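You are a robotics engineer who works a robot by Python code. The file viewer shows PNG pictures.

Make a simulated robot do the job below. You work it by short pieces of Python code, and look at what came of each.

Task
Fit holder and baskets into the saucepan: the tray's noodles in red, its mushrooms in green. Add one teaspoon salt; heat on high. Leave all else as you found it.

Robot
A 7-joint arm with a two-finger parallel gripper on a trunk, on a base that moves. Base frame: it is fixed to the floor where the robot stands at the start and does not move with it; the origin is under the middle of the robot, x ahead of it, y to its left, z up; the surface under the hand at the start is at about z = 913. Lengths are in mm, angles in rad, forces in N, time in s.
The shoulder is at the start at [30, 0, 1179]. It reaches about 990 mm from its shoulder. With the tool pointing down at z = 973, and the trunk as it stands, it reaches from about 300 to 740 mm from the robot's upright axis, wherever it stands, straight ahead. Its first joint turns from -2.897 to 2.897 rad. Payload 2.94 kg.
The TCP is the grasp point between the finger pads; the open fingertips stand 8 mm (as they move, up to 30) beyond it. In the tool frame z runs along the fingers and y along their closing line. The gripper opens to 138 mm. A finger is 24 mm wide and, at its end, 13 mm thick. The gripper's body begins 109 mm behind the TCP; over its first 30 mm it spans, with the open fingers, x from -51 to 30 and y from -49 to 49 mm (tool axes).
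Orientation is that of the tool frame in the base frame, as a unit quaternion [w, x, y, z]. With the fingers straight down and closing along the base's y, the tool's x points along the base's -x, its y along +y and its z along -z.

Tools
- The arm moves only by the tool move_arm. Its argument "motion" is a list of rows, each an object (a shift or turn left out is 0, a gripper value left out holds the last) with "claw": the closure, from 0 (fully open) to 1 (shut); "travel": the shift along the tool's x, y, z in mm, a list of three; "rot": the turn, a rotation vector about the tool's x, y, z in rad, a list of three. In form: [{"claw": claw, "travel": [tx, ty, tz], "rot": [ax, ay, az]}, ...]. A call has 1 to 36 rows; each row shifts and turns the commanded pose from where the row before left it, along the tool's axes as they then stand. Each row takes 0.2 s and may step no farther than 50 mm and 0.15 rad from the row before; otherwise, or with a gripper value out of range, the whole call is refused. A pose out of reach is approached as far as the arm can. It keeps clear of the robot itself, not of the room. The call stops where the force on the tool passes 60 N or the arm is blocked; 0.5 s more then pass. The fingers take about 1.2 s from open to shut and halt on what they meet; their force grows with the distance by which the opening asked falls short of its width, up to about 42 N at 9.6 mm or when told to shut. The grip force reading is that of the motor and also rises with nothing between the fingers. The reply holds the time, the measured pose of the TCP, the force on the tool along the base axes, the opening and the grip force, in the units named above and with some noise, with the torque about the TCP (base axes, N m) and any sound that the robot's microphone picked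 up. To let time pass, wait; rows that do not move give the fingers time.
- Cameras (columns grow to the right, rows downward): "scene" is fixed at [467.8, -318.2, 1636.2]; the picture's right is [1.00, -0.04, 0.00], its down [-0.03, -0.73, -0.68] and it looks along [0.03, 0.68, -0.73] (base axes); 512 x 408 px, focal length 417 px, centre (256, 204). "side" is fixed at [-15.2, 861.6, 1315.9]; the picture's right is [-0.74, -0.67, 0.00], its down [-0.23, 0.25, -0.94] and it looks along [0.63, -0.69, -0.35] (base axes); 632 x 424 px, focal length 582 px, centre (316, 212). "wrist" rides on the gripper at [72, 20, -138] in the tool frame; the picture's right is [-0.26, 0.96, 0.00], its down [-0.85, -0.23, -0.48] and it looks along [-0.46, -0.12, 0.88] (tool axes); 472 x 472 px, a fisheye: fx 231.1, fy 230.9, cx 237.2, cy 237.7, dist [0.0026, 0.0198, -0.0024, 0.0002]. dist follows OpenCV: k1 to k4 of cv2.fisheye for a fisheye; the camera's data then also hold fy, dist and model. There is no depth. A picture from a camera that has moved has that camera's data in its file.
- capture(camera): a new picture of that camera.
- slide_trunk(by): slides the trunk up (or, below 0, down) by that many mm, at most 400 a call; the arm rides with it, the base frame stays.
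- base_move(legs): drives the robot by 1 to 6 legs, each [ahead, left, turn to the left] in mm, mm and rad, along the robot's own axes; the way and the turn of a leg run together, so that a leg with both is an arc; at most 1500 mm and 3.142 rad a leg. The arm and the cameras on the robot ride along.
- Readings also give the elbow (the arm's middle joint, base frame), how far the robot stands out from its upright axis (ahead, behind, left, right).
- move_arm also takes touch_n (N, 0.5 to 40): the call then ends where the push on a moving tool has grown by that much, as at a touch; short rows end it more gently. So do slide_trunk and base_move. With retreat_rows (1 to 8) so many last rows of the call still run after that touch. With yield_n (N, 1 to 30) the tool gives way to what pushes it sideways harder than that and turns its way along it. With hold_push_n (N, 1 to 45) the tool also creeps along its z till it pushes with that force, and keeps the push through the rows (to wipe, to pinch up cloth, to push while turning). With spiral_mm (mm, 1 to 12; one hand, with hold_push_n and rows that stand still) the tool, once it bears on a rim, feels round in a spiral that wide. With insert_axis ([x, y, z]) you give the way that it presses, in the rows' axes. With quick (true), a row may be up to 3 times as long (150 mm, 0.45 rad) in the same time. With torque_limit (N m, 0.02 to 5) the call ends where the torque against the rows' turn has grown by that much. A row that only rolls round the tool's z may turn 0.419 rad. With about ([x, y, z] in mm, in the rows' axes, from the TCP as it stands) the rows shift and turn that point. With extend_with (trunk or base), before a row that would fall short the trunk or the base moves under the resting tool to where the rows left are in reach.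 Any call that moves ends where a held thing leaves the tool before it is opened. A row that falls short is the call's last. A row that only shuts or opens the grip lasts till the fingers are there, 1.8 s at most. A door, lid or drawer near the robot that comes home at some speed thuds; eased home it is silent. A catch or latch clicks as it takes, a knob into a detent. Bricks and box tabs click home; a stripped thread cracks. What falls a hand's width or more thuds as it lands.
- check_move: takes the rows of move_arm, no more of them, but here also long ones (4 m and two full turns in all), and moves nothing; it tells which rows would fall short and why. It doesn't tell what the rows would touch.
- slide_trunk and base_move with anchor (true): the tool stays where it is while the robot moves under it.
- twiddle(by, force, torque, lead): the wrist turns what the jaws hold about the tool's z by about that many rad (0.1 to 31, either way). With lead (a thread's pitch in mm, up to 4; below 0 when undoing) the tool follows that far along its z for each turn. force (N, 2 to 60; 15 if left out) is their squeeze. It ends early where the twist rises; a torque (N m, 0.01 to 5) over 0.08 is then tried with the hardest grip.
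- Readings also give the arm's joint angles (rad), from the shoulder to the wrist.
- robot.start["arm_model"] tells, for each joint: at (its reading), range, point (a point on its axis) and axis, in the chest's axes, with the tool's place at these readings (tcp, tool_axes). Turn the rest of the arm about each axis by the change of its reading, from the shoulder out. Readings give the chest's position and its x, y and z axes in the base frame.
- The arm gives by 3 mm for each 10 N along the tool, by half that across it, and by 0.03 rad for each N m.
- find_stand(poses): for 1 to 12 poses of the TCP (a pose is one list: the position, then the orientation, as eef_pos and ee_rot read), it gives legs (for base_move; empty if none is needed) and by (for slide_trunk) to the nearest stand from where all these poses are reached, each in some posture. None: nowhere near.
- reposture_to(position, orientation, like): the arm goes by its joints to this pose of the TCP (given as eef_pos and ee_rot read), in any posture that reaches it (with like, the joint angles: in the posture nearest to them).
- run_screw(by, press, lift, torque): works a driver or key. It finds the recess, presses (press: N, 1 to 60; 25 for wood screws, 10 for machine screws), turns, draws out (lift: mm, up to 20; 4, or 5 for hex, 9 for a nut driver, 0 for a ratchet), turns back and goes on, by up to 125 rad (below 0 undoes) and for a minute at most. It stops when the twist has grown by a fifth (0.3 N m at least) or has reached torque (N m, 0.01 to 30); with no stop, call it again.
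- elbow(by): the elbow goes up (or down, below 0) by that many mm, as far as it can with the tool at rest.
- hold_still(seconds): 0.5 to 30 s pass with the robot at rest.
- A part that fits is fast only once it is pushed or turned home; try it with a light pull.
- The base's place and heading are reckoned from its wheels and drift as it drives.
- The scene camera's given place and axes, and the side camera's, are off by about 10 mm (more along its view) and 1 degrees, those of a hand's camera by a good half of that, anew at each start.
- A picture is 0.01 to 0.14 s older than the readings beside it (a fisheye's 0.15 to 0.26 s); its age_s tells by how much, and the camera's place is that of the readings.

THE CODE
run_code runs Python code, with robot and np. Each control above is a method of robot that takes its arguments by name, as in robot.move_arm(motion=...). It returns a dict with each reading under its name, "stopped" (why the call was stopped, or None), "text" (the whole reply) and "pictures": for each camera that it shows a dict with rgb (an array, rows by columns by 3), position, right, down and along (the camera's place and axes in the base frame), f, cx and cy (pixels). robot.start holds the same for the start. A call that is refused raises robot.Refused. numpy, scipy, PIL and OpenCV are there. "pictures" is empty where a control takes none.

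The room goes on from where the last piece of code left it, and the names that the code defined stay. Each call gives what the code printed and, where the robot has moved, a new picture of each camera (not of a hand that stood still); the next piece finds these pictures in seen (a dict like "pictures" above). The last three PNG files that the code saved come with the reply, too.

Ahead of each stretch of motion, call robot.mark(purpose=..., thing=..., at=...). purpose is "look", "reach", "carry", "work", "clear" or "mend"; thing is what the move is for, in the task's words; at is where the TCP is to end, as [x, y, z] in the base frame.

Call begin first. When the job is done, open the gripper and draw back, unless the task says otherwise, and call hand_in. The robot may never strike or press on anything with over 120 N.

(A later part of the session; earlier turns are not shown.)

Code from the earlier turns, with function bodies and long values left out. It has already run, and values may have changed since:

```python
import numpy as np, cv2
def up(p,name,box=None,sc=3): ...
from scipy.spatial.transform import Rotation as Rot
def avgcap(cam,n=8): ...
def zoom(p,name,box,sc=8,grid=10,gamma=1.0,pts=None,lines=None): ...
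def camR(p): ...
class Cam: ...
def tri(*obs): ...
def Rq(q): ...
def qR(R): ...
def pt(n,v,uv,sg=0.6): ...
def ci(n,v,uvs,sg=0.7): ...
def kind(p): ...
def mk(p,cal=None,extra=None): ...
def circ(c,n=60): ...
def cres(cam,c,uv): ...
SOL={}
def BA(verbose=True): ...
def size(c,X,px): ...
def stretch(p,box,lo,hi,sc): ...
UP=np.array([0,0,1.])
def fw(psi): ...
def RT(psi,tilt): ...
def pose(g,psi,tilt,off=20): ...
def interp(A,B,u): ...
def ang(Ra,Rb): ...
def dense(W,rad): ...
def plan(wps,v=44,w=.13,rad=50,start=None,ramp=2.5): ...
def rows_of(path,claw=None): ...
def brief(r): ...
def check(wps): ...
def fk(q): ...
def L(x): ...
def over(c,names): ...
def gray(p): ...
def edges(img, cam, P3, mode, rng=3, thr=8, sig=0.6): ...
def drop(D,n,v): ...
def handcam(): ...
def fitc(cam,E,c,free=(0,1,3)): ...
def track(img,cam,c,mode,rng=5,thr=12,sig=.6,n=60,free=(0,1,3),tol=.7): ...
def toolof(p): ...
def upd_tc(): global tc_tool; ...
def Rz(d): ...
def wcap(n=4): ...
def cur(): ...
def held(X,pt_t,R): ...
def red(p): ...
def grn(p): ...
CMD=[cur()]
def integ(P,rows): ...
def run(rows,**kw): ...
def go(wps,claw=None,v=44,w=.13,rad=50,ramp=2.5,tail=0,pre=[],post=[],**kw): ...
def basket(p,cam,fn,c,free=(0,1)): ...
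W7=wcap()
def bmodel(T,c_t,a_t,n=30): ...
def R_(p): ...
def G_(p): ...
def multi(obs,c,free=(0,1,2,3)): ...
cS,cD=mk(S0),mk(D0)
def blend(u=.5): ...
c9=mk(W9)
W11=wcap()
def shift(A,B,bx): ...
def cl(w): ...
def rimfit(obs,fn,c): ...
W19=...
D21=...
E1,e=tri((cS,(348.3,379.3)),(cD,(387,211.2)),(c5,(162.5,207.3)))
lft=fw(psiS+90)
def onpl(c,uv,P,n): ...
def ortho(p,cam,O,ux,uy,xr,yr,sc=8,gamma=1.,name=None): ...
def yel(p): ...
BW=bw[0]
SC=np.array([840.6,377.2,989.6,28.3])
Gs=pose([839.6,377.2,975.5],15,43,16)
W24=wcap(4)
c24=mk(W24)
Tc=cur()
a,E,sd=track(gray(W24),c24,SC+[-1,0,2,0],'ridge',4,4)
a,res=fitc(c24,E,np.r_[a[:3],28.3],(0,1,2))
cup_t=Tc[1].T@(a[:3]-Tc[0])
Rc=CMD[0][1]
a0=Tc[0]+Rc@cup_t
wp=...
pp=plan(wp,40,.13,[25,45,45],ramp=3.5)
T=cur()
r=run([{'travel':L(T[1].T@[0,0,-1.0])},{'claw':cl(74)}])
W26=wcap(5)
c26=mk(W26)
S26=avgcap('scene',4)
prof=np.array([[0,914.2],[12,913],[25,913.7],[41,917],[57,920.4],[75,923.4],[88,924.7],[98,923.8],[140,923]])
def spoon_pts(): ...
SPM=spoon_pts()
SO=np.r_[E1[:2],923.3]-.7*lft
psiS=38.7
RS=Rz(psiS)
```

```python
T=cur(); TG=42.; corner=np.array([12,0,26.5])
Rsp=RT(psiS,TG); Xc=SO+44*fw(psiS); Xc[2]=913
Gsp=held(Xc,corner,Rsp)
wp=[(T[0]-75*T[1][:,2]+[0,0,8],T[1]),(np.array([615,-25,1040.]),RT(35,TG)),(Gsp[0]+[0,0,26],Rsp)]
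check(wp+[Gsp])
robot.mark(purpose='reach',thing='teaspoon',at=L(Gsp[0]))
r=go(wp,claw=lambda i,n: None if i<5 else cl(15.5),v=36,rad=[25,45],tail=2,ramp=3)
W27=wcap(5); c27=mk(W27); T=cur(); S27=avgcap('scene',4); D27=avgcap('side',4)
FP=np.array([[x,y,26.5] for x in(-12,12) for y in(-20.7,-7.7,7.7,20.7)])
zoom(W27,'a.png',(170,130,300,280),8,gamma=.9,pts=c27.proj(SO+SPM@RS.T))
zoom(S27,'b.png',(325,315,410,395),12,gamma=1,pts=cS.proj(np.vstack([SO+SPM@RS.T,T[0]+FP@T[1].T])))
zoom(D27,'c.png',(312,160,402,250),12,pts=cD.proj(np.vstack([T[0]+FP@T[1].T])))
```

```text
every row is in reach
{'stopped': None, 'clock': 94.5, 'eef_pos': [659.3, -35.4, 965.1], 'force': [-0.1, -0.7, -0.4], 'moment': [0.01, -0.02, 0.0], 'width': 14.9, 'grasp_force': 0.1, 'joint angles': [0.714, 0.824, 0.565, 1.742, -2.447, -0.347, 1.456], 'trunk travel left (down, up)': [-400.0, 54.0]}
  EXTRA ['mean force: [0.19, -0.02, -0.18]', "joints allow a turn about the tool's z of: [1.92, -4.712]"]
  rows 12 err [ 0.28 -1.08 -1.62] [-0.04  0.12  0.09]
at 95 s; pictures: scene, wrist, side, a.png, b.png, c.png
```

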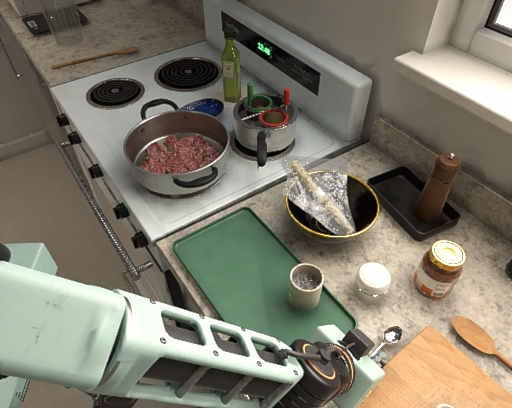

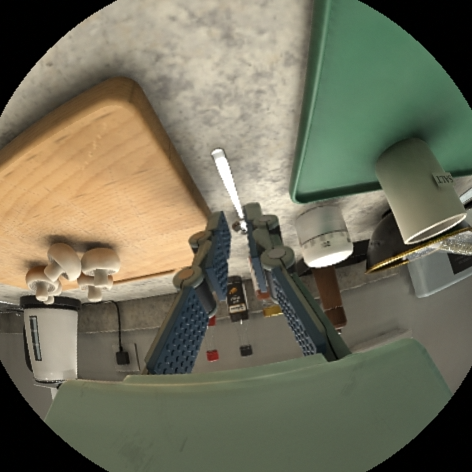

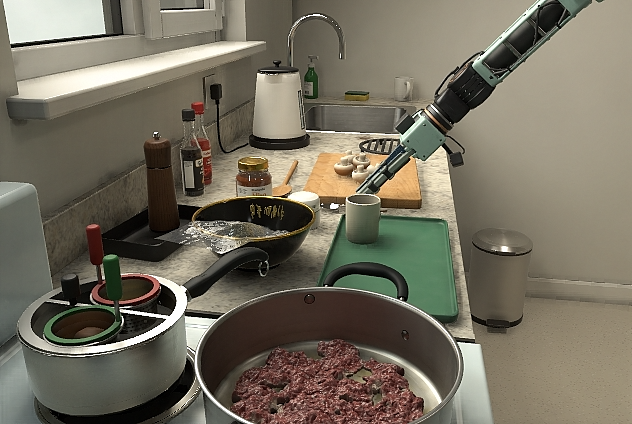

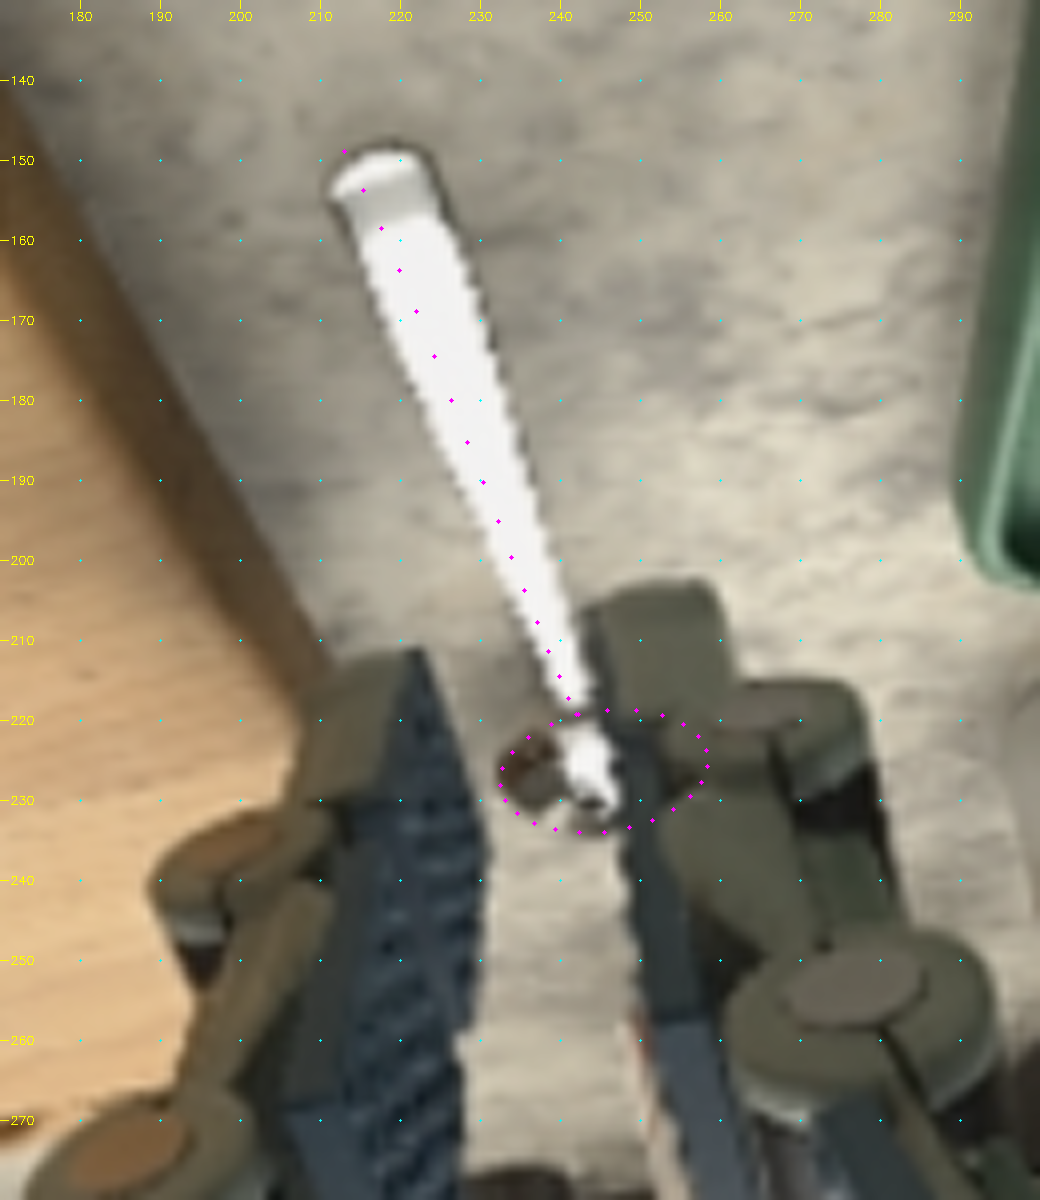

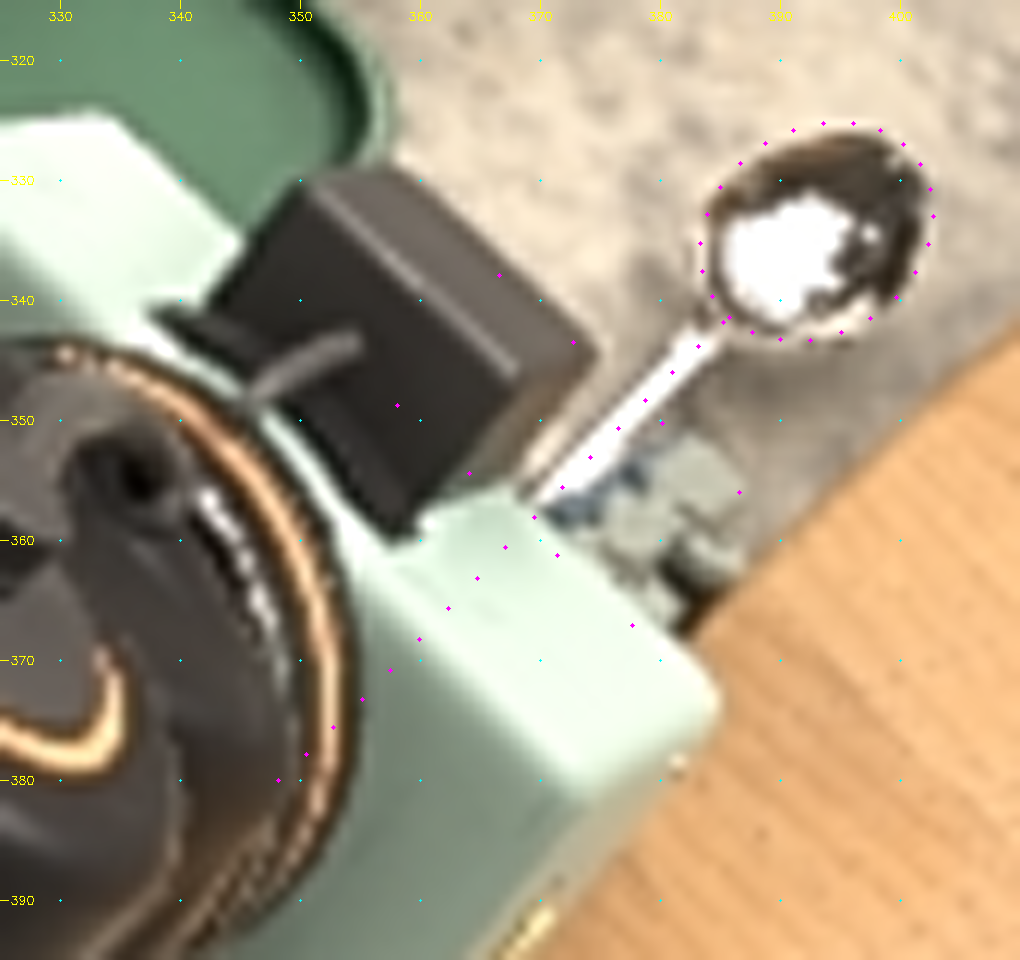

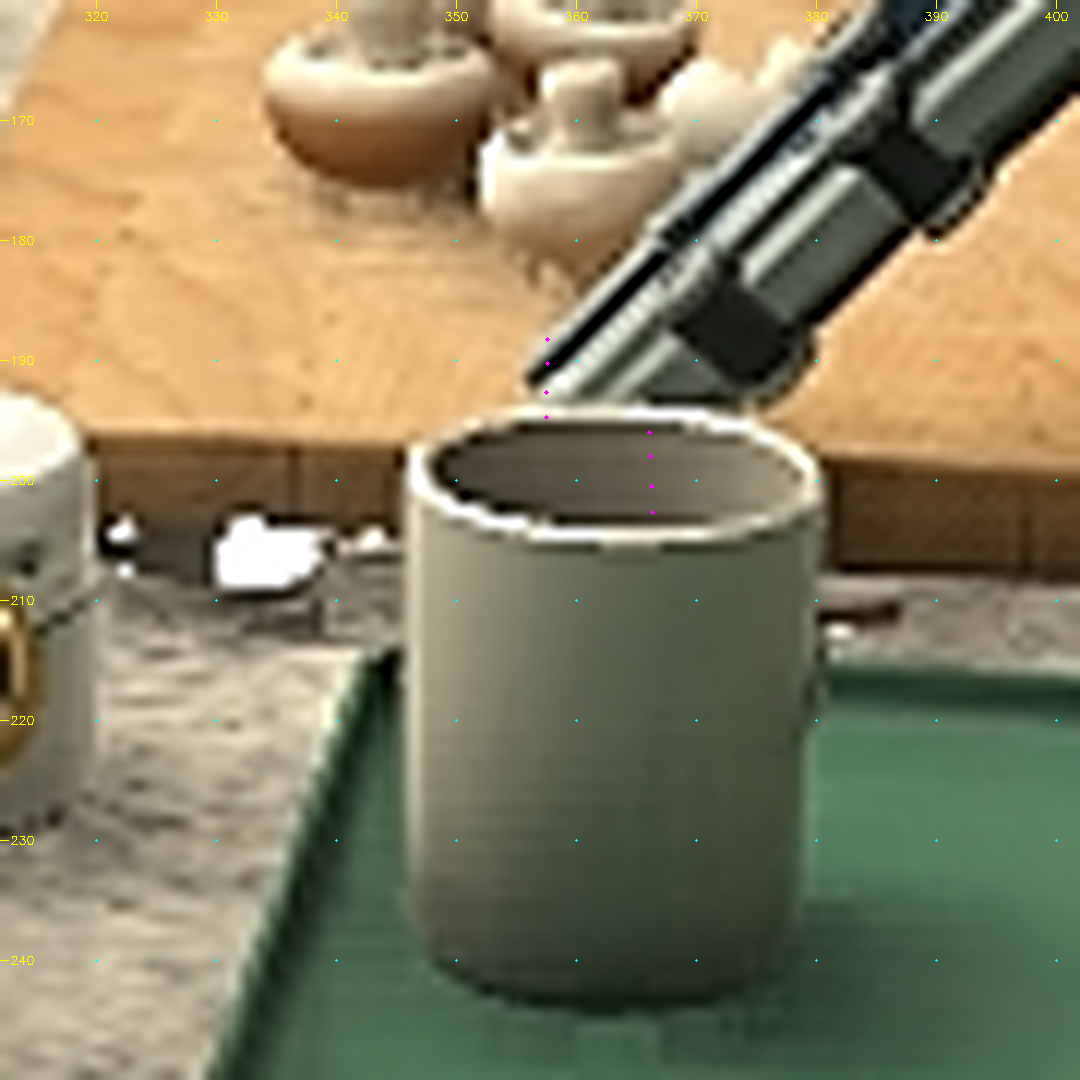

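```python
ys=[]
for uv,z in(((217.8,151),915),((223.6,166),914),((228.6,180),917),((233.4,195),920.5),((239.3,210),924.3)):
    X=c27.onz(np.array(uv),z); q=T[1].T@(X-T[0]); ys.append(q[1]); print(round((X-SO)@fw(psiS),1),q)
print([np.linalg.norm(c27.onz(np.array(a),z)-c27.onz(np.array(b),z)) for a,b,z in(((223.3,181.7),(233.8,178.3),917),((229.2,196.3),(237.5,193.7),920.5))])
blend(); T=cur(); dy=np.mean(ys[2:4])-.6
Rn=Rz(-.6)@CMD[0][1]; off=dy*T[1][:,1]
r=go([(T[0]+off+[0,0,-8],Rn),(T[0]+off+[0,0,-30],Rn)],v=3,rad=3,ramp=1,touch_n=2.5)
W28=wcap(4); c28=mk(W28); T2=cur(); print('corner',T2[0]+T2[1]@corner)
zoom(W28,'a.png',(170,150,300,290),8,gamma=.9,pts=c28.proj(SO+SPM@RS.T))
```

```text
2.5 [57.66  3.18 16.69]
20.8 [44.7   2.63 29.65]
35.3 [31.84  2.43 37.15]
53.1 [16.31  1.76 46.37]
74.7 [-2.31  1.88 57.96]
[np.float64(8.60334928333791), np.float64(7.308035941999055)]
  cmd-meas rot [-0.09  0.09  0.06] pos [-0.32 -1.08 -0.81]
{'stopped': "stopped in row 10: the force on the tool changed by as much as was asked; the commanded pose now lies on the row's line, as far along as the tool got", 'clock': 97.1, 'eef_pos': [658.0, -34.0, 945.5], 'force': [0.0, 0.4, 0.7], 'moment': [0.0, 0.03, 0.02], 'width': 14.9, 'grasp_force': 0.0, 'joint angles': [0.724, 0.873, 0.583, 1.751, -2.421, -0.297, 1.403], 'trunk travel left (down, up)': [-400.0, 54.0]}
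  EXTRA ["joints allow a turn about the tool's z of: [1.92, -4.712]", "stopped in row 10: the force on the tool changed by as much as was asked; the commanded pose now lies on the row's line, as far along as the tool got"]
  rows 12 err [0.24 0.23 9.59] [ 0.    0.05 -0.01]
corner [663.88 -29.08 916.55]
at 97 s; pictures: scene, wrist, side, a.png
```

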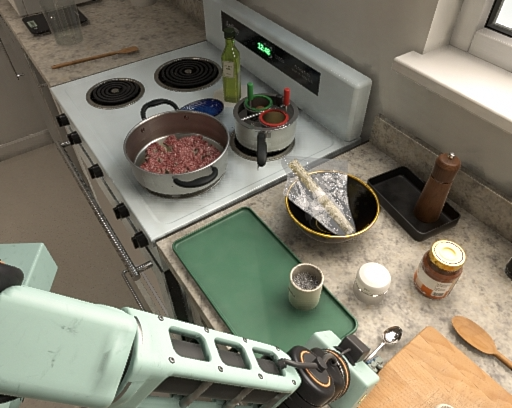

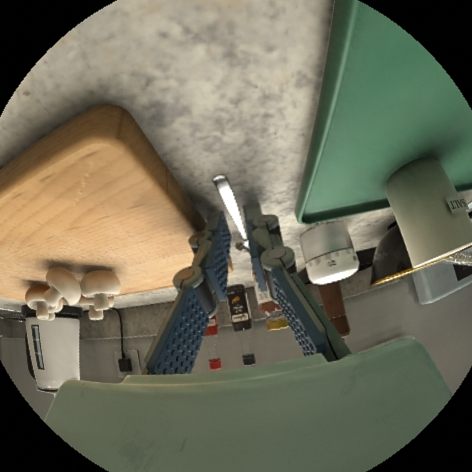

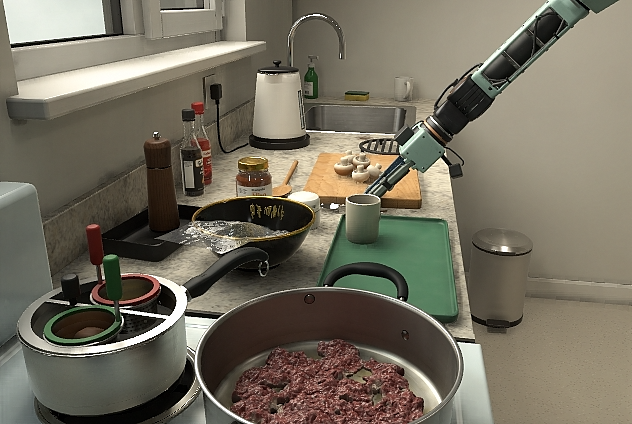

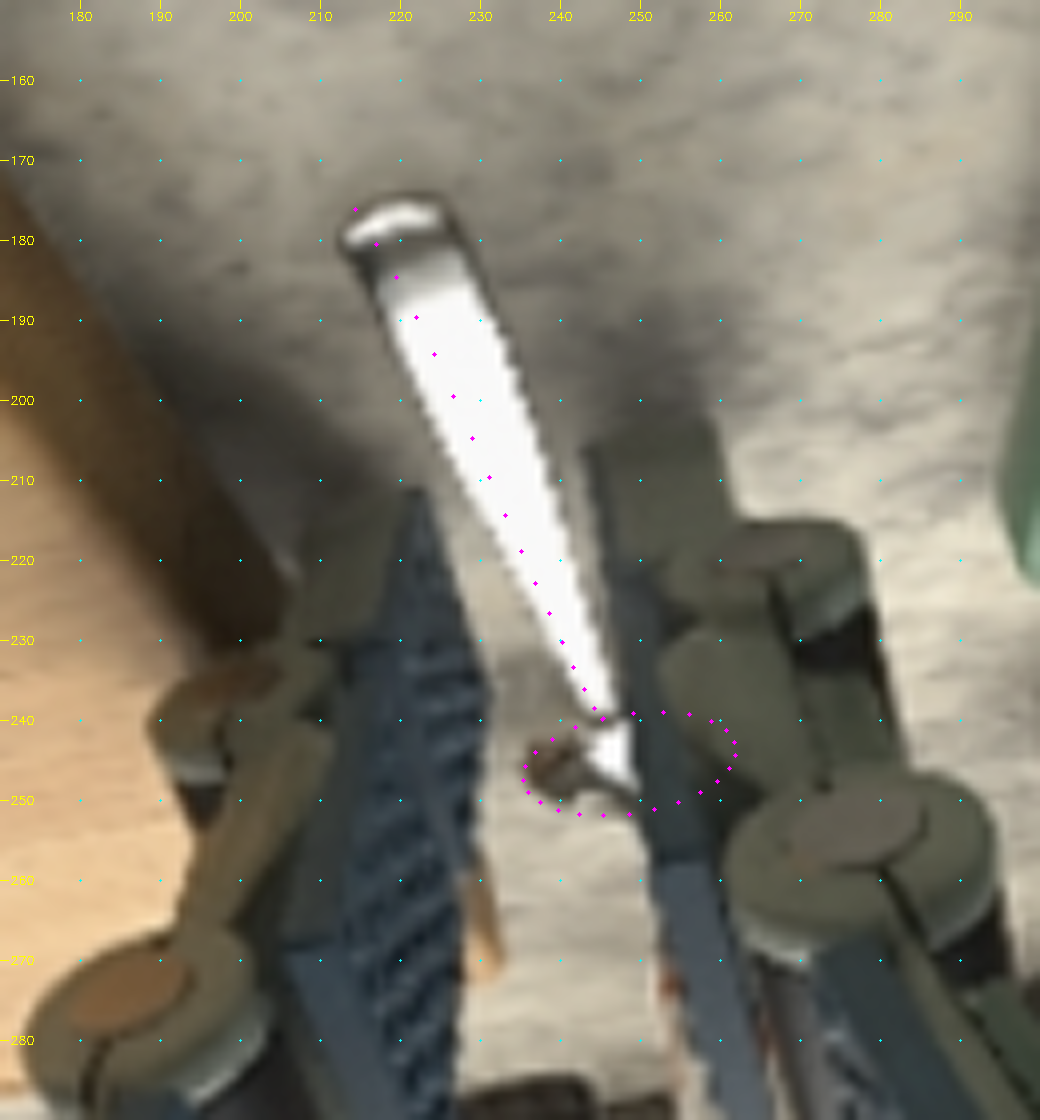

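```python
T=cur()
print([T[1].T@(c28.onz(np.array(q),932)-T[0]) for q in((170,199),(196,232))],[T[1].T@(c28.onz(np.array(q),913)-T[0]) for q in((170,172),(204,224))])
r=run([{'travel':L(T[1].T@[0,0,-1.6])}]+[{'travel':[0,0,0]}]*2)
print(T[1].T@np.array(r['moment']), np.array(r['moment'])@fw(psiS),np.array(r['moment'])@fw(psiS+90))
W29=wcap(2); print(cur()[0]-T[0])
```

```text
[array([ 44.81, -24.11, -23.69]), array([  8.42, -27.78,   8.93])] [array([ 56.79, -23.87,  -8.91]), array([ -0.75, -29.37,  42.67])]
{'stopped': None, 'clock': 97.8, 'eef_pos': [657.9, -34.0, 945.4], 'force': [-0.2, -0.2, 2.5], 'moment': [0.08, 0.01, 0.02], 'width': 14.9, 'grasp_force': 0.0, 'joint angles': [0.726, 0.874, 0.585, 1.751, -2.421, -0.295, 1.401], 'trunk travel left (down, up)': [-400.0, 54.0]}
  EXTRA ['mean force: [0.57, 0.01, 2.88]', "joints allow a turn about the tool's z of: [1.92, -4.712]"]
[-0.06 -0.04  0.03] 0.06868685915042343 -0.04221510843347309
[-0.05  0.03 -0.05]
at 98 s; pictures: scene, wrist, side
```

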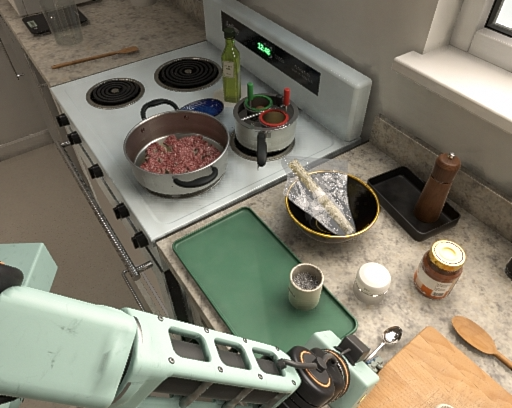

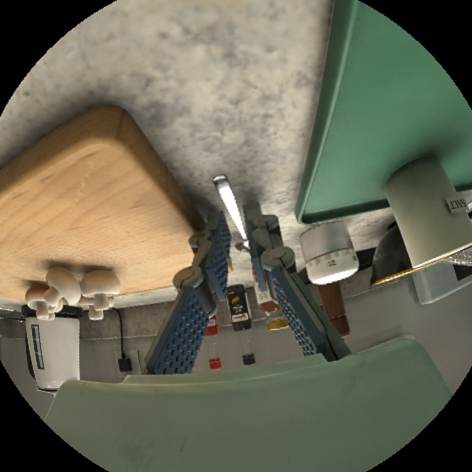

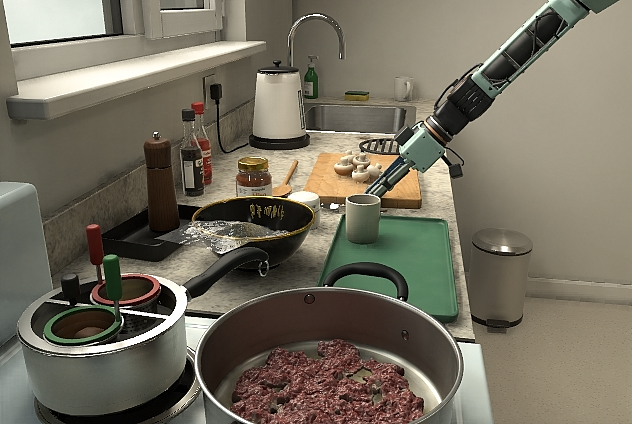

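```python
r=run([{'travel':L(T[1].T@[0,0,1.3])},{'claw':1.0}])
W30=wcap(5); c30=mk(W30); Tsp=cur(); S30=avgcap('scene',4); D30=avgcap('side',4); CMDsp=CMD[0]
zoom(W30,'a.png',(170,150,300,290),8,gamma=.9,pts=c30.proj(SO+SPM@RS.T))
zoom(S30,'b.png',(280,250,410,370),10,gamma=1,pts=cS.proj(SO+SPM@RS.T))
CU=np.array([572.5,98,990,28.3])
O=[(cam,track(gray(p),cam,CU,'ridge',4,4)[1]) for p,cam in((S30,cS),(D30,cD),(W27,c27),(W26,c26))]
print([len(o[1]) for o in O],multi(O,CU),multi(O[:2],CU),multi(O[2:3],CU,(0,1,2)),multi(O[3:],CU,(0,1,2)))
```

```text
{'stopped': None, 'clock': 98.7, 'eef_pos': [657.6, -34.0, 945.2], 'force': [-0.1, -0.8, -0.6], 'moment': [-0.01, 0.0, -0.04], 'width': 7.5, 'grasp_force': 41.7, 'joint angles': [0.728, 0.873, 0.586, 1.752, -2.419, -0.295, 1.4], 'trunk travel left (down, up)': [-400.0, 54.0]}
  EXTRA ["joints allow a turn about the tool's z of: [1.92, -4.712]"]
[60, 54, 55, 40] (array([574.32,  99.2 , 993.31,  28.93]), np.float64(0.73)) (array([575.08,  97.92, 991.52,  28.52]), np.float64(0.25)) (array([575.03, 115.25, 993.86,  28.3 ]), np.float64(2.96)) (array([570.28,  99.11, 994.82,  28.3 ]), np.float64(0.27))
at 99 s; pictures: scene, wrist, side, a.png, b.png
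```

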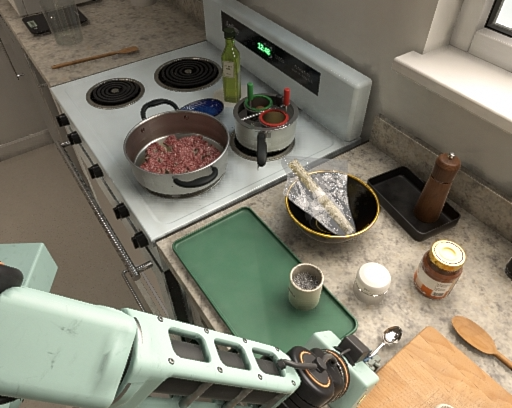

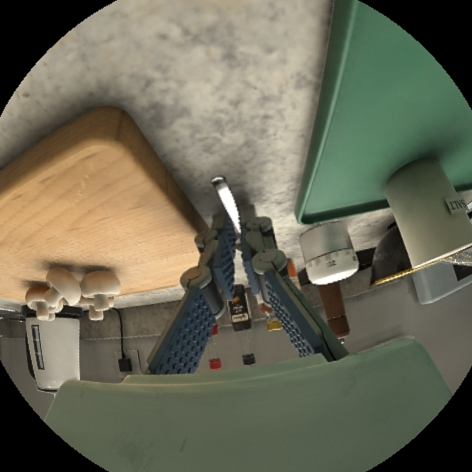

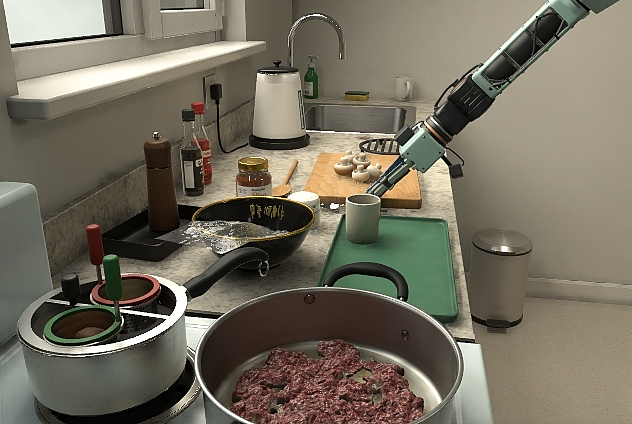

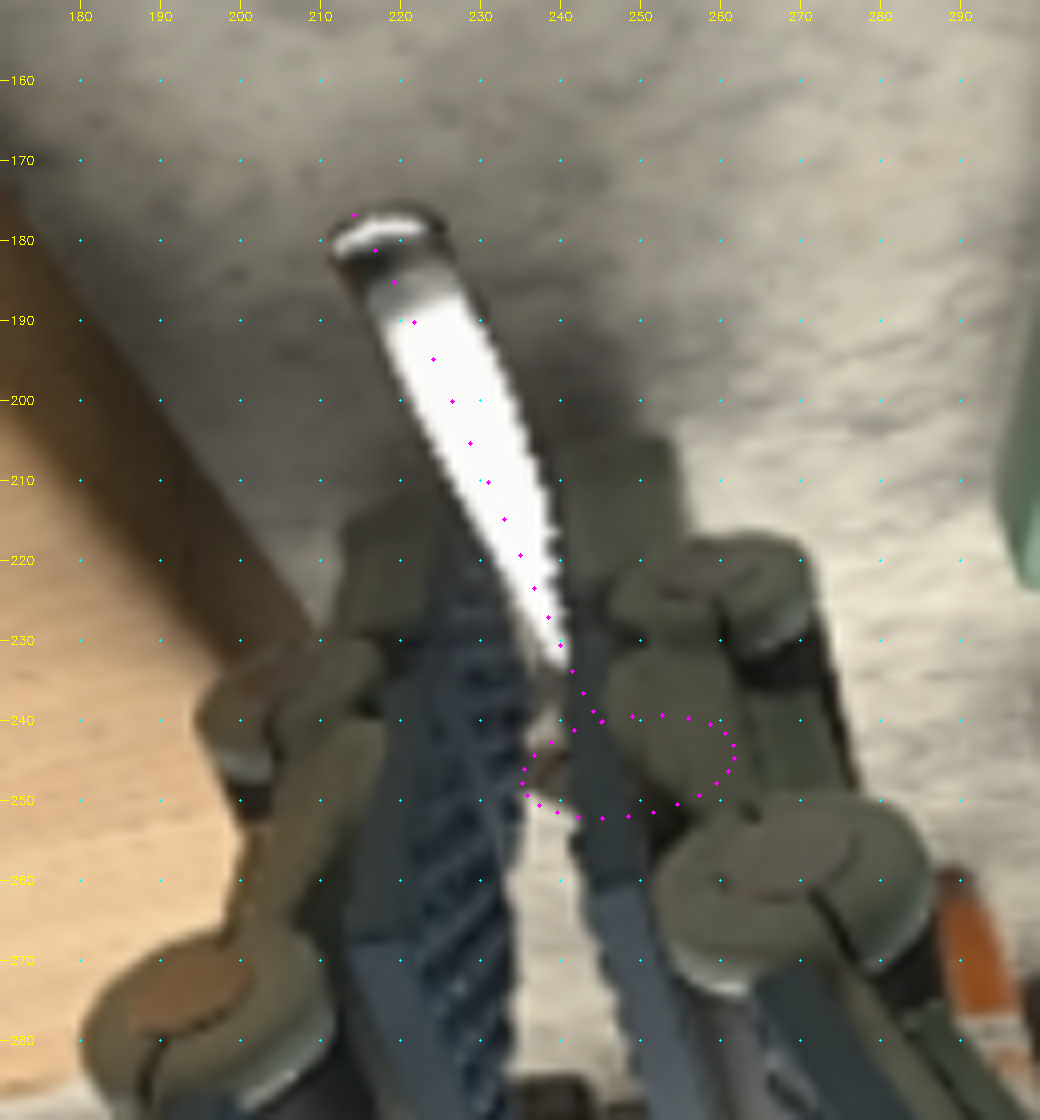

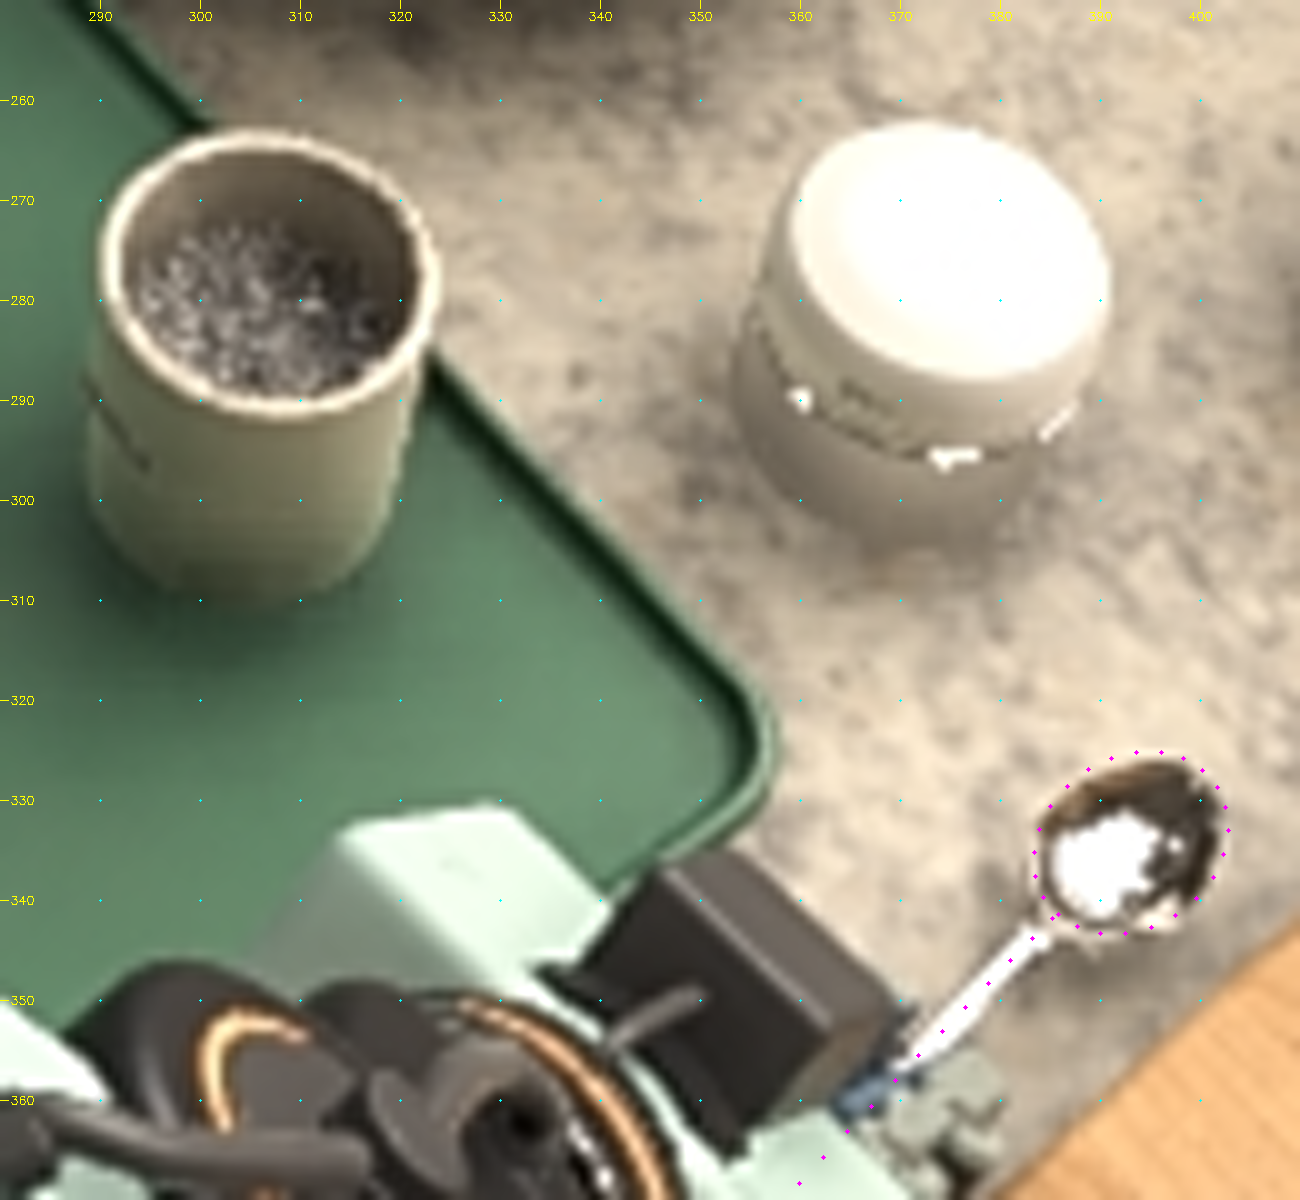

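```python
CU=np.array([575.1,97.9,991.5,28.5])
tipw=SO+139.7*fw(psiS)
tip_t=Tsp[1].T@(tipw-Tsp[0]); RS_t=Tsp[1].T@Rz(38.2); print(tip_t,RS_t)
def Ry(d): return Rot.from_rotvec([0,np.radians(d),0]).as_matrix()
def Rx(d): return Rot.from_rotvec([np.radians(d),0,0]).as_matrix()
def sp(tip,psi,pitch,roll=0):
    R=Rz(psi)@Ry(pitch)@Rx(roll)@RS_t.T; return held(tip,tip_t,R)
def spw(T,P): return T[0]+T[1]@tip_t+(P-[139.7,0,0])@(T[1]@RS_t).T
BOWL=np.array([[118.7+21*rr*np.cos(a),14*rr*np.sin(a),-10.5*np.sqrt(1-rr*rr)] for rr in(0,.4,.7,.85,.95,1) for a in np.linspace(0,2*np.pi,24,endpoint=False)])
hs=np.arange(0,98,2.); HND=np.vstack([np.c_[hs,0*hs+y,np.interp(hs,prof[:,0],prof[:,1])-924.3] for y in(-3.5,3.5)])
FING=np.array([[x,y,z] for x in np.linspace(-12,12,7) for y in(-17,-10,-4,4,10,17) for z in(29.5,20,10,0)])
def cupclear(P,C=None):
    C=CU if C is None else C
    r=np.hypot(P[:,0]-C[0],P[:,1]-C[1]); z=P[:,2]-C[2]
    d=np.where(z>0,np.hypot(np.maximum(abs(r-28.5)-1.5,0),z),abs(r-28.5)-1.5); return round(d.min(),1)
PSI=0.
def dig(a,d,th): return sp(CU[:3]+a*fw(PSI)-[0,0,d],PSI,th)
SEQ=[(2,-14,60),(2,28,62),(15,54,58),(22.5,55,54),(23.5,45,46),(23.5,35,38),(23.5,25,30),(23.5,12,18),(22.5,0,8),(21,-22,0)]
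for q in SEQ:
    P=dig(*q); print(q,'bowl',cupclear(spw(P,BOWL)),'handle',cupclear(spw(P,HND)),'fing',cupclear(P[0]+FING@P[1].T),P[0])
print('salt level',[round(991.5-multi([(cS,np.array([(295,276.5),(299,274),(304,273.3),(310,275),(315,278),(318.5,282)]))],[575.1,97.9,960,rr],(2,))[0][2],1) for rr in (25,27)])
wp=[sp(tipw+[-5,0,105],34,0),sp(CU[:3]+[50,-8,48],4,18),dig(*SEQ[0])]
check(wp+[dig(*q) for q in SEQ[1:]])
pp=plan(wp,36,.11,[45,40],ramp=3)
print(len(pp),[(cupclear(np.vstack([spw(P,BOWL),spw(P,HND),P[0]+FING@P[1].T]))) for P in pp])
print(robot.check_move(motion=rows_of(pp))['text'])
```

```text
[-65.37  -0.41  86.44] [[-0.74  0.   -0.67]
 [ 0.    1.    0.  ]
 [ 0.67  0.   -0.74]]
(2, -14, 60) bowl 24.4 handle 52.1 fing 84.7 [ 541.77   98.29 1107.95]
(2, 28, 62) bowl 5.6 handle 13.1 fing 43.8 [ 545.37   98.29 1067.12]
(15, 54, 58) bowl 11.6 handle 5.4 fing 15.5 [ 551.21   98.29 1038.66]
(22.5, 55, 54) bowl 4.5 handle 5.1 fing 12.0 [ 551.75   98.29 1034.7 ]
(23.5, 45, 46) bowl 3.5 handle 3.5 fing 15.6 [ 539.53   98.29 1037.36]
(23.5, 35, 38) bowl 3.5 handle 2.8 fing 18.5 [ 527.46   98.29 1038.26]
(23.5, 25, 30) bowl 3.5 handle 3.5 fing 22.4 [ 516.78   98.29 1037.56]
(23.5, 12, 18) bowl 3.5 handle 4.5 fing 26.1 [ 503.79   98.29 1031.99]
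(22.5, 0, 8) bowl 4.5 handle 7.0 fing 29.4 [ 495.12   98.29 1026.73]
(21, -22, 0) bowl 18.8 handle 22.0 fing 39.3 [ 489.71   98.29 1034.13]
salt level [np.float64(26.4), np.float64(29.7)]
every row is in reach
19 [np.float64(107.5), np.float64(107.0), np.float64(105.4), np.float64(102.7), np.float64(95.7), np.float64(79.7), np.float64(62.5), np.float64(53.2), np.float64(54.1), np.float64(45.3), np.float64(39.5), np.float64(34.1), np.float64(28.3), np.float64(23.4), np.float64(20.5), np.float64(20.9), np.float64(24.0), np.float64(25.0), np.float64(24.4)]
every row is in reach
at 99 s; pictures: scene, wrist, side
```

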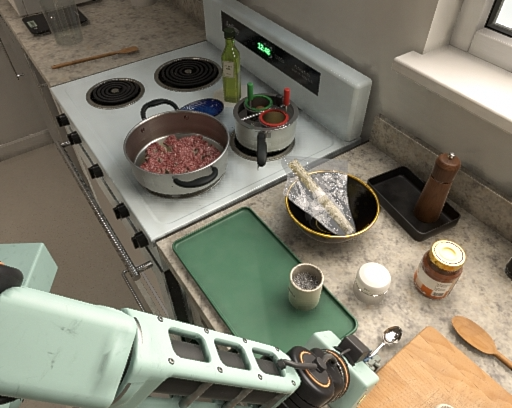

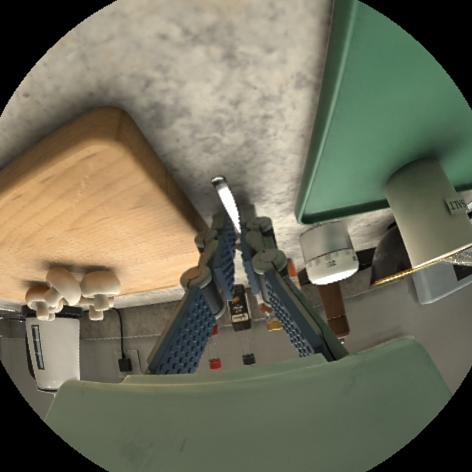

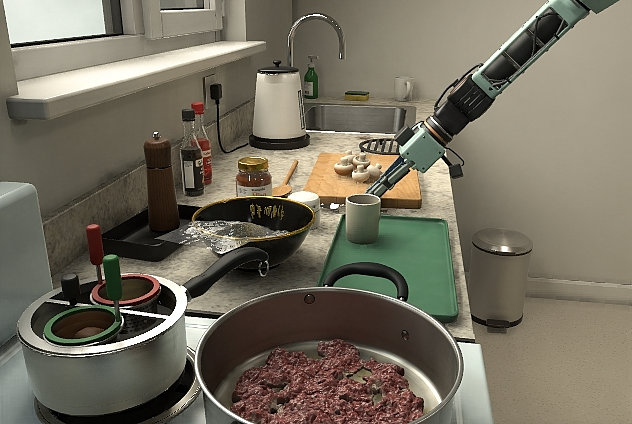

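```python
blend(); SPHOME=(Tsp[0].copy(),CMD[0][1].copy())
wp=[sp(tipw+[-5,0,108],34,0),sp(CU[:3]+[50,-8,52],4,18),dig(2,-18,60)]
robot.mark(purpose='carry',thing='teaspoon',at=L(wp[-1][0]))
r=go(wp,v=36,w=.11,rad=[45,40],ramp=3,tail=2)
W31=wcap(5); c31=mk(W31); T=cur(); S31=avgcap('scene',4); D31=avgcap('side',4)
def show3(T,W,S,D,bw,bs,bd,extra=None,sc=(8,14,14)):
    M=spw(T,SPM); M=M if extra is None else np.vstack([M,extra])
    zoom(W,'a.png',bw,sc[0],gamma=.8,pts=mk(W).proj(M)); zoom(S,'b.png',bs,sc[1],gamma=.9,pts=cS.proj(M)); zoom(D,'c.png',bd,sc[2],gamma=.9,pts=cD.proj(M))
show3(T,W31,S31,D31,(170,130,300,280),(270,230,335,300),(335,135,405,215),circ(CU,24))
```

```text
cmd-meas rot [0.05 0.05 0.07] pos [-1.25 -0.45 -1.29]
{'stopped': None, 'clock': 103.0, 'eef_pos': [541.1, 98.0, 1112.8], 'force': [-0.3, -0.5, -0.2], 'moment': [0.05, -0.01, 0.03], 'width': 7.5, 'grasp_force': 41.8, 'joint angles': [-0.665, 0.909, -1.031, 1.148, -2.461, -1.759, 2.899], 'trunk travel left (down, up)': [-400.0, 54.0]}
  EXTRA ['mean force: [0.19, 0.17, 0.2]', "joints allow a turn about the tool's z of: [0.175, -6.109]"]
  rows 18 err [-0.67 -0.29  0.85] [ 0.16 -0.12 -0.21]
at 103 s; pictures: scene, wrist, side, a.png, b.png, c.png
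```

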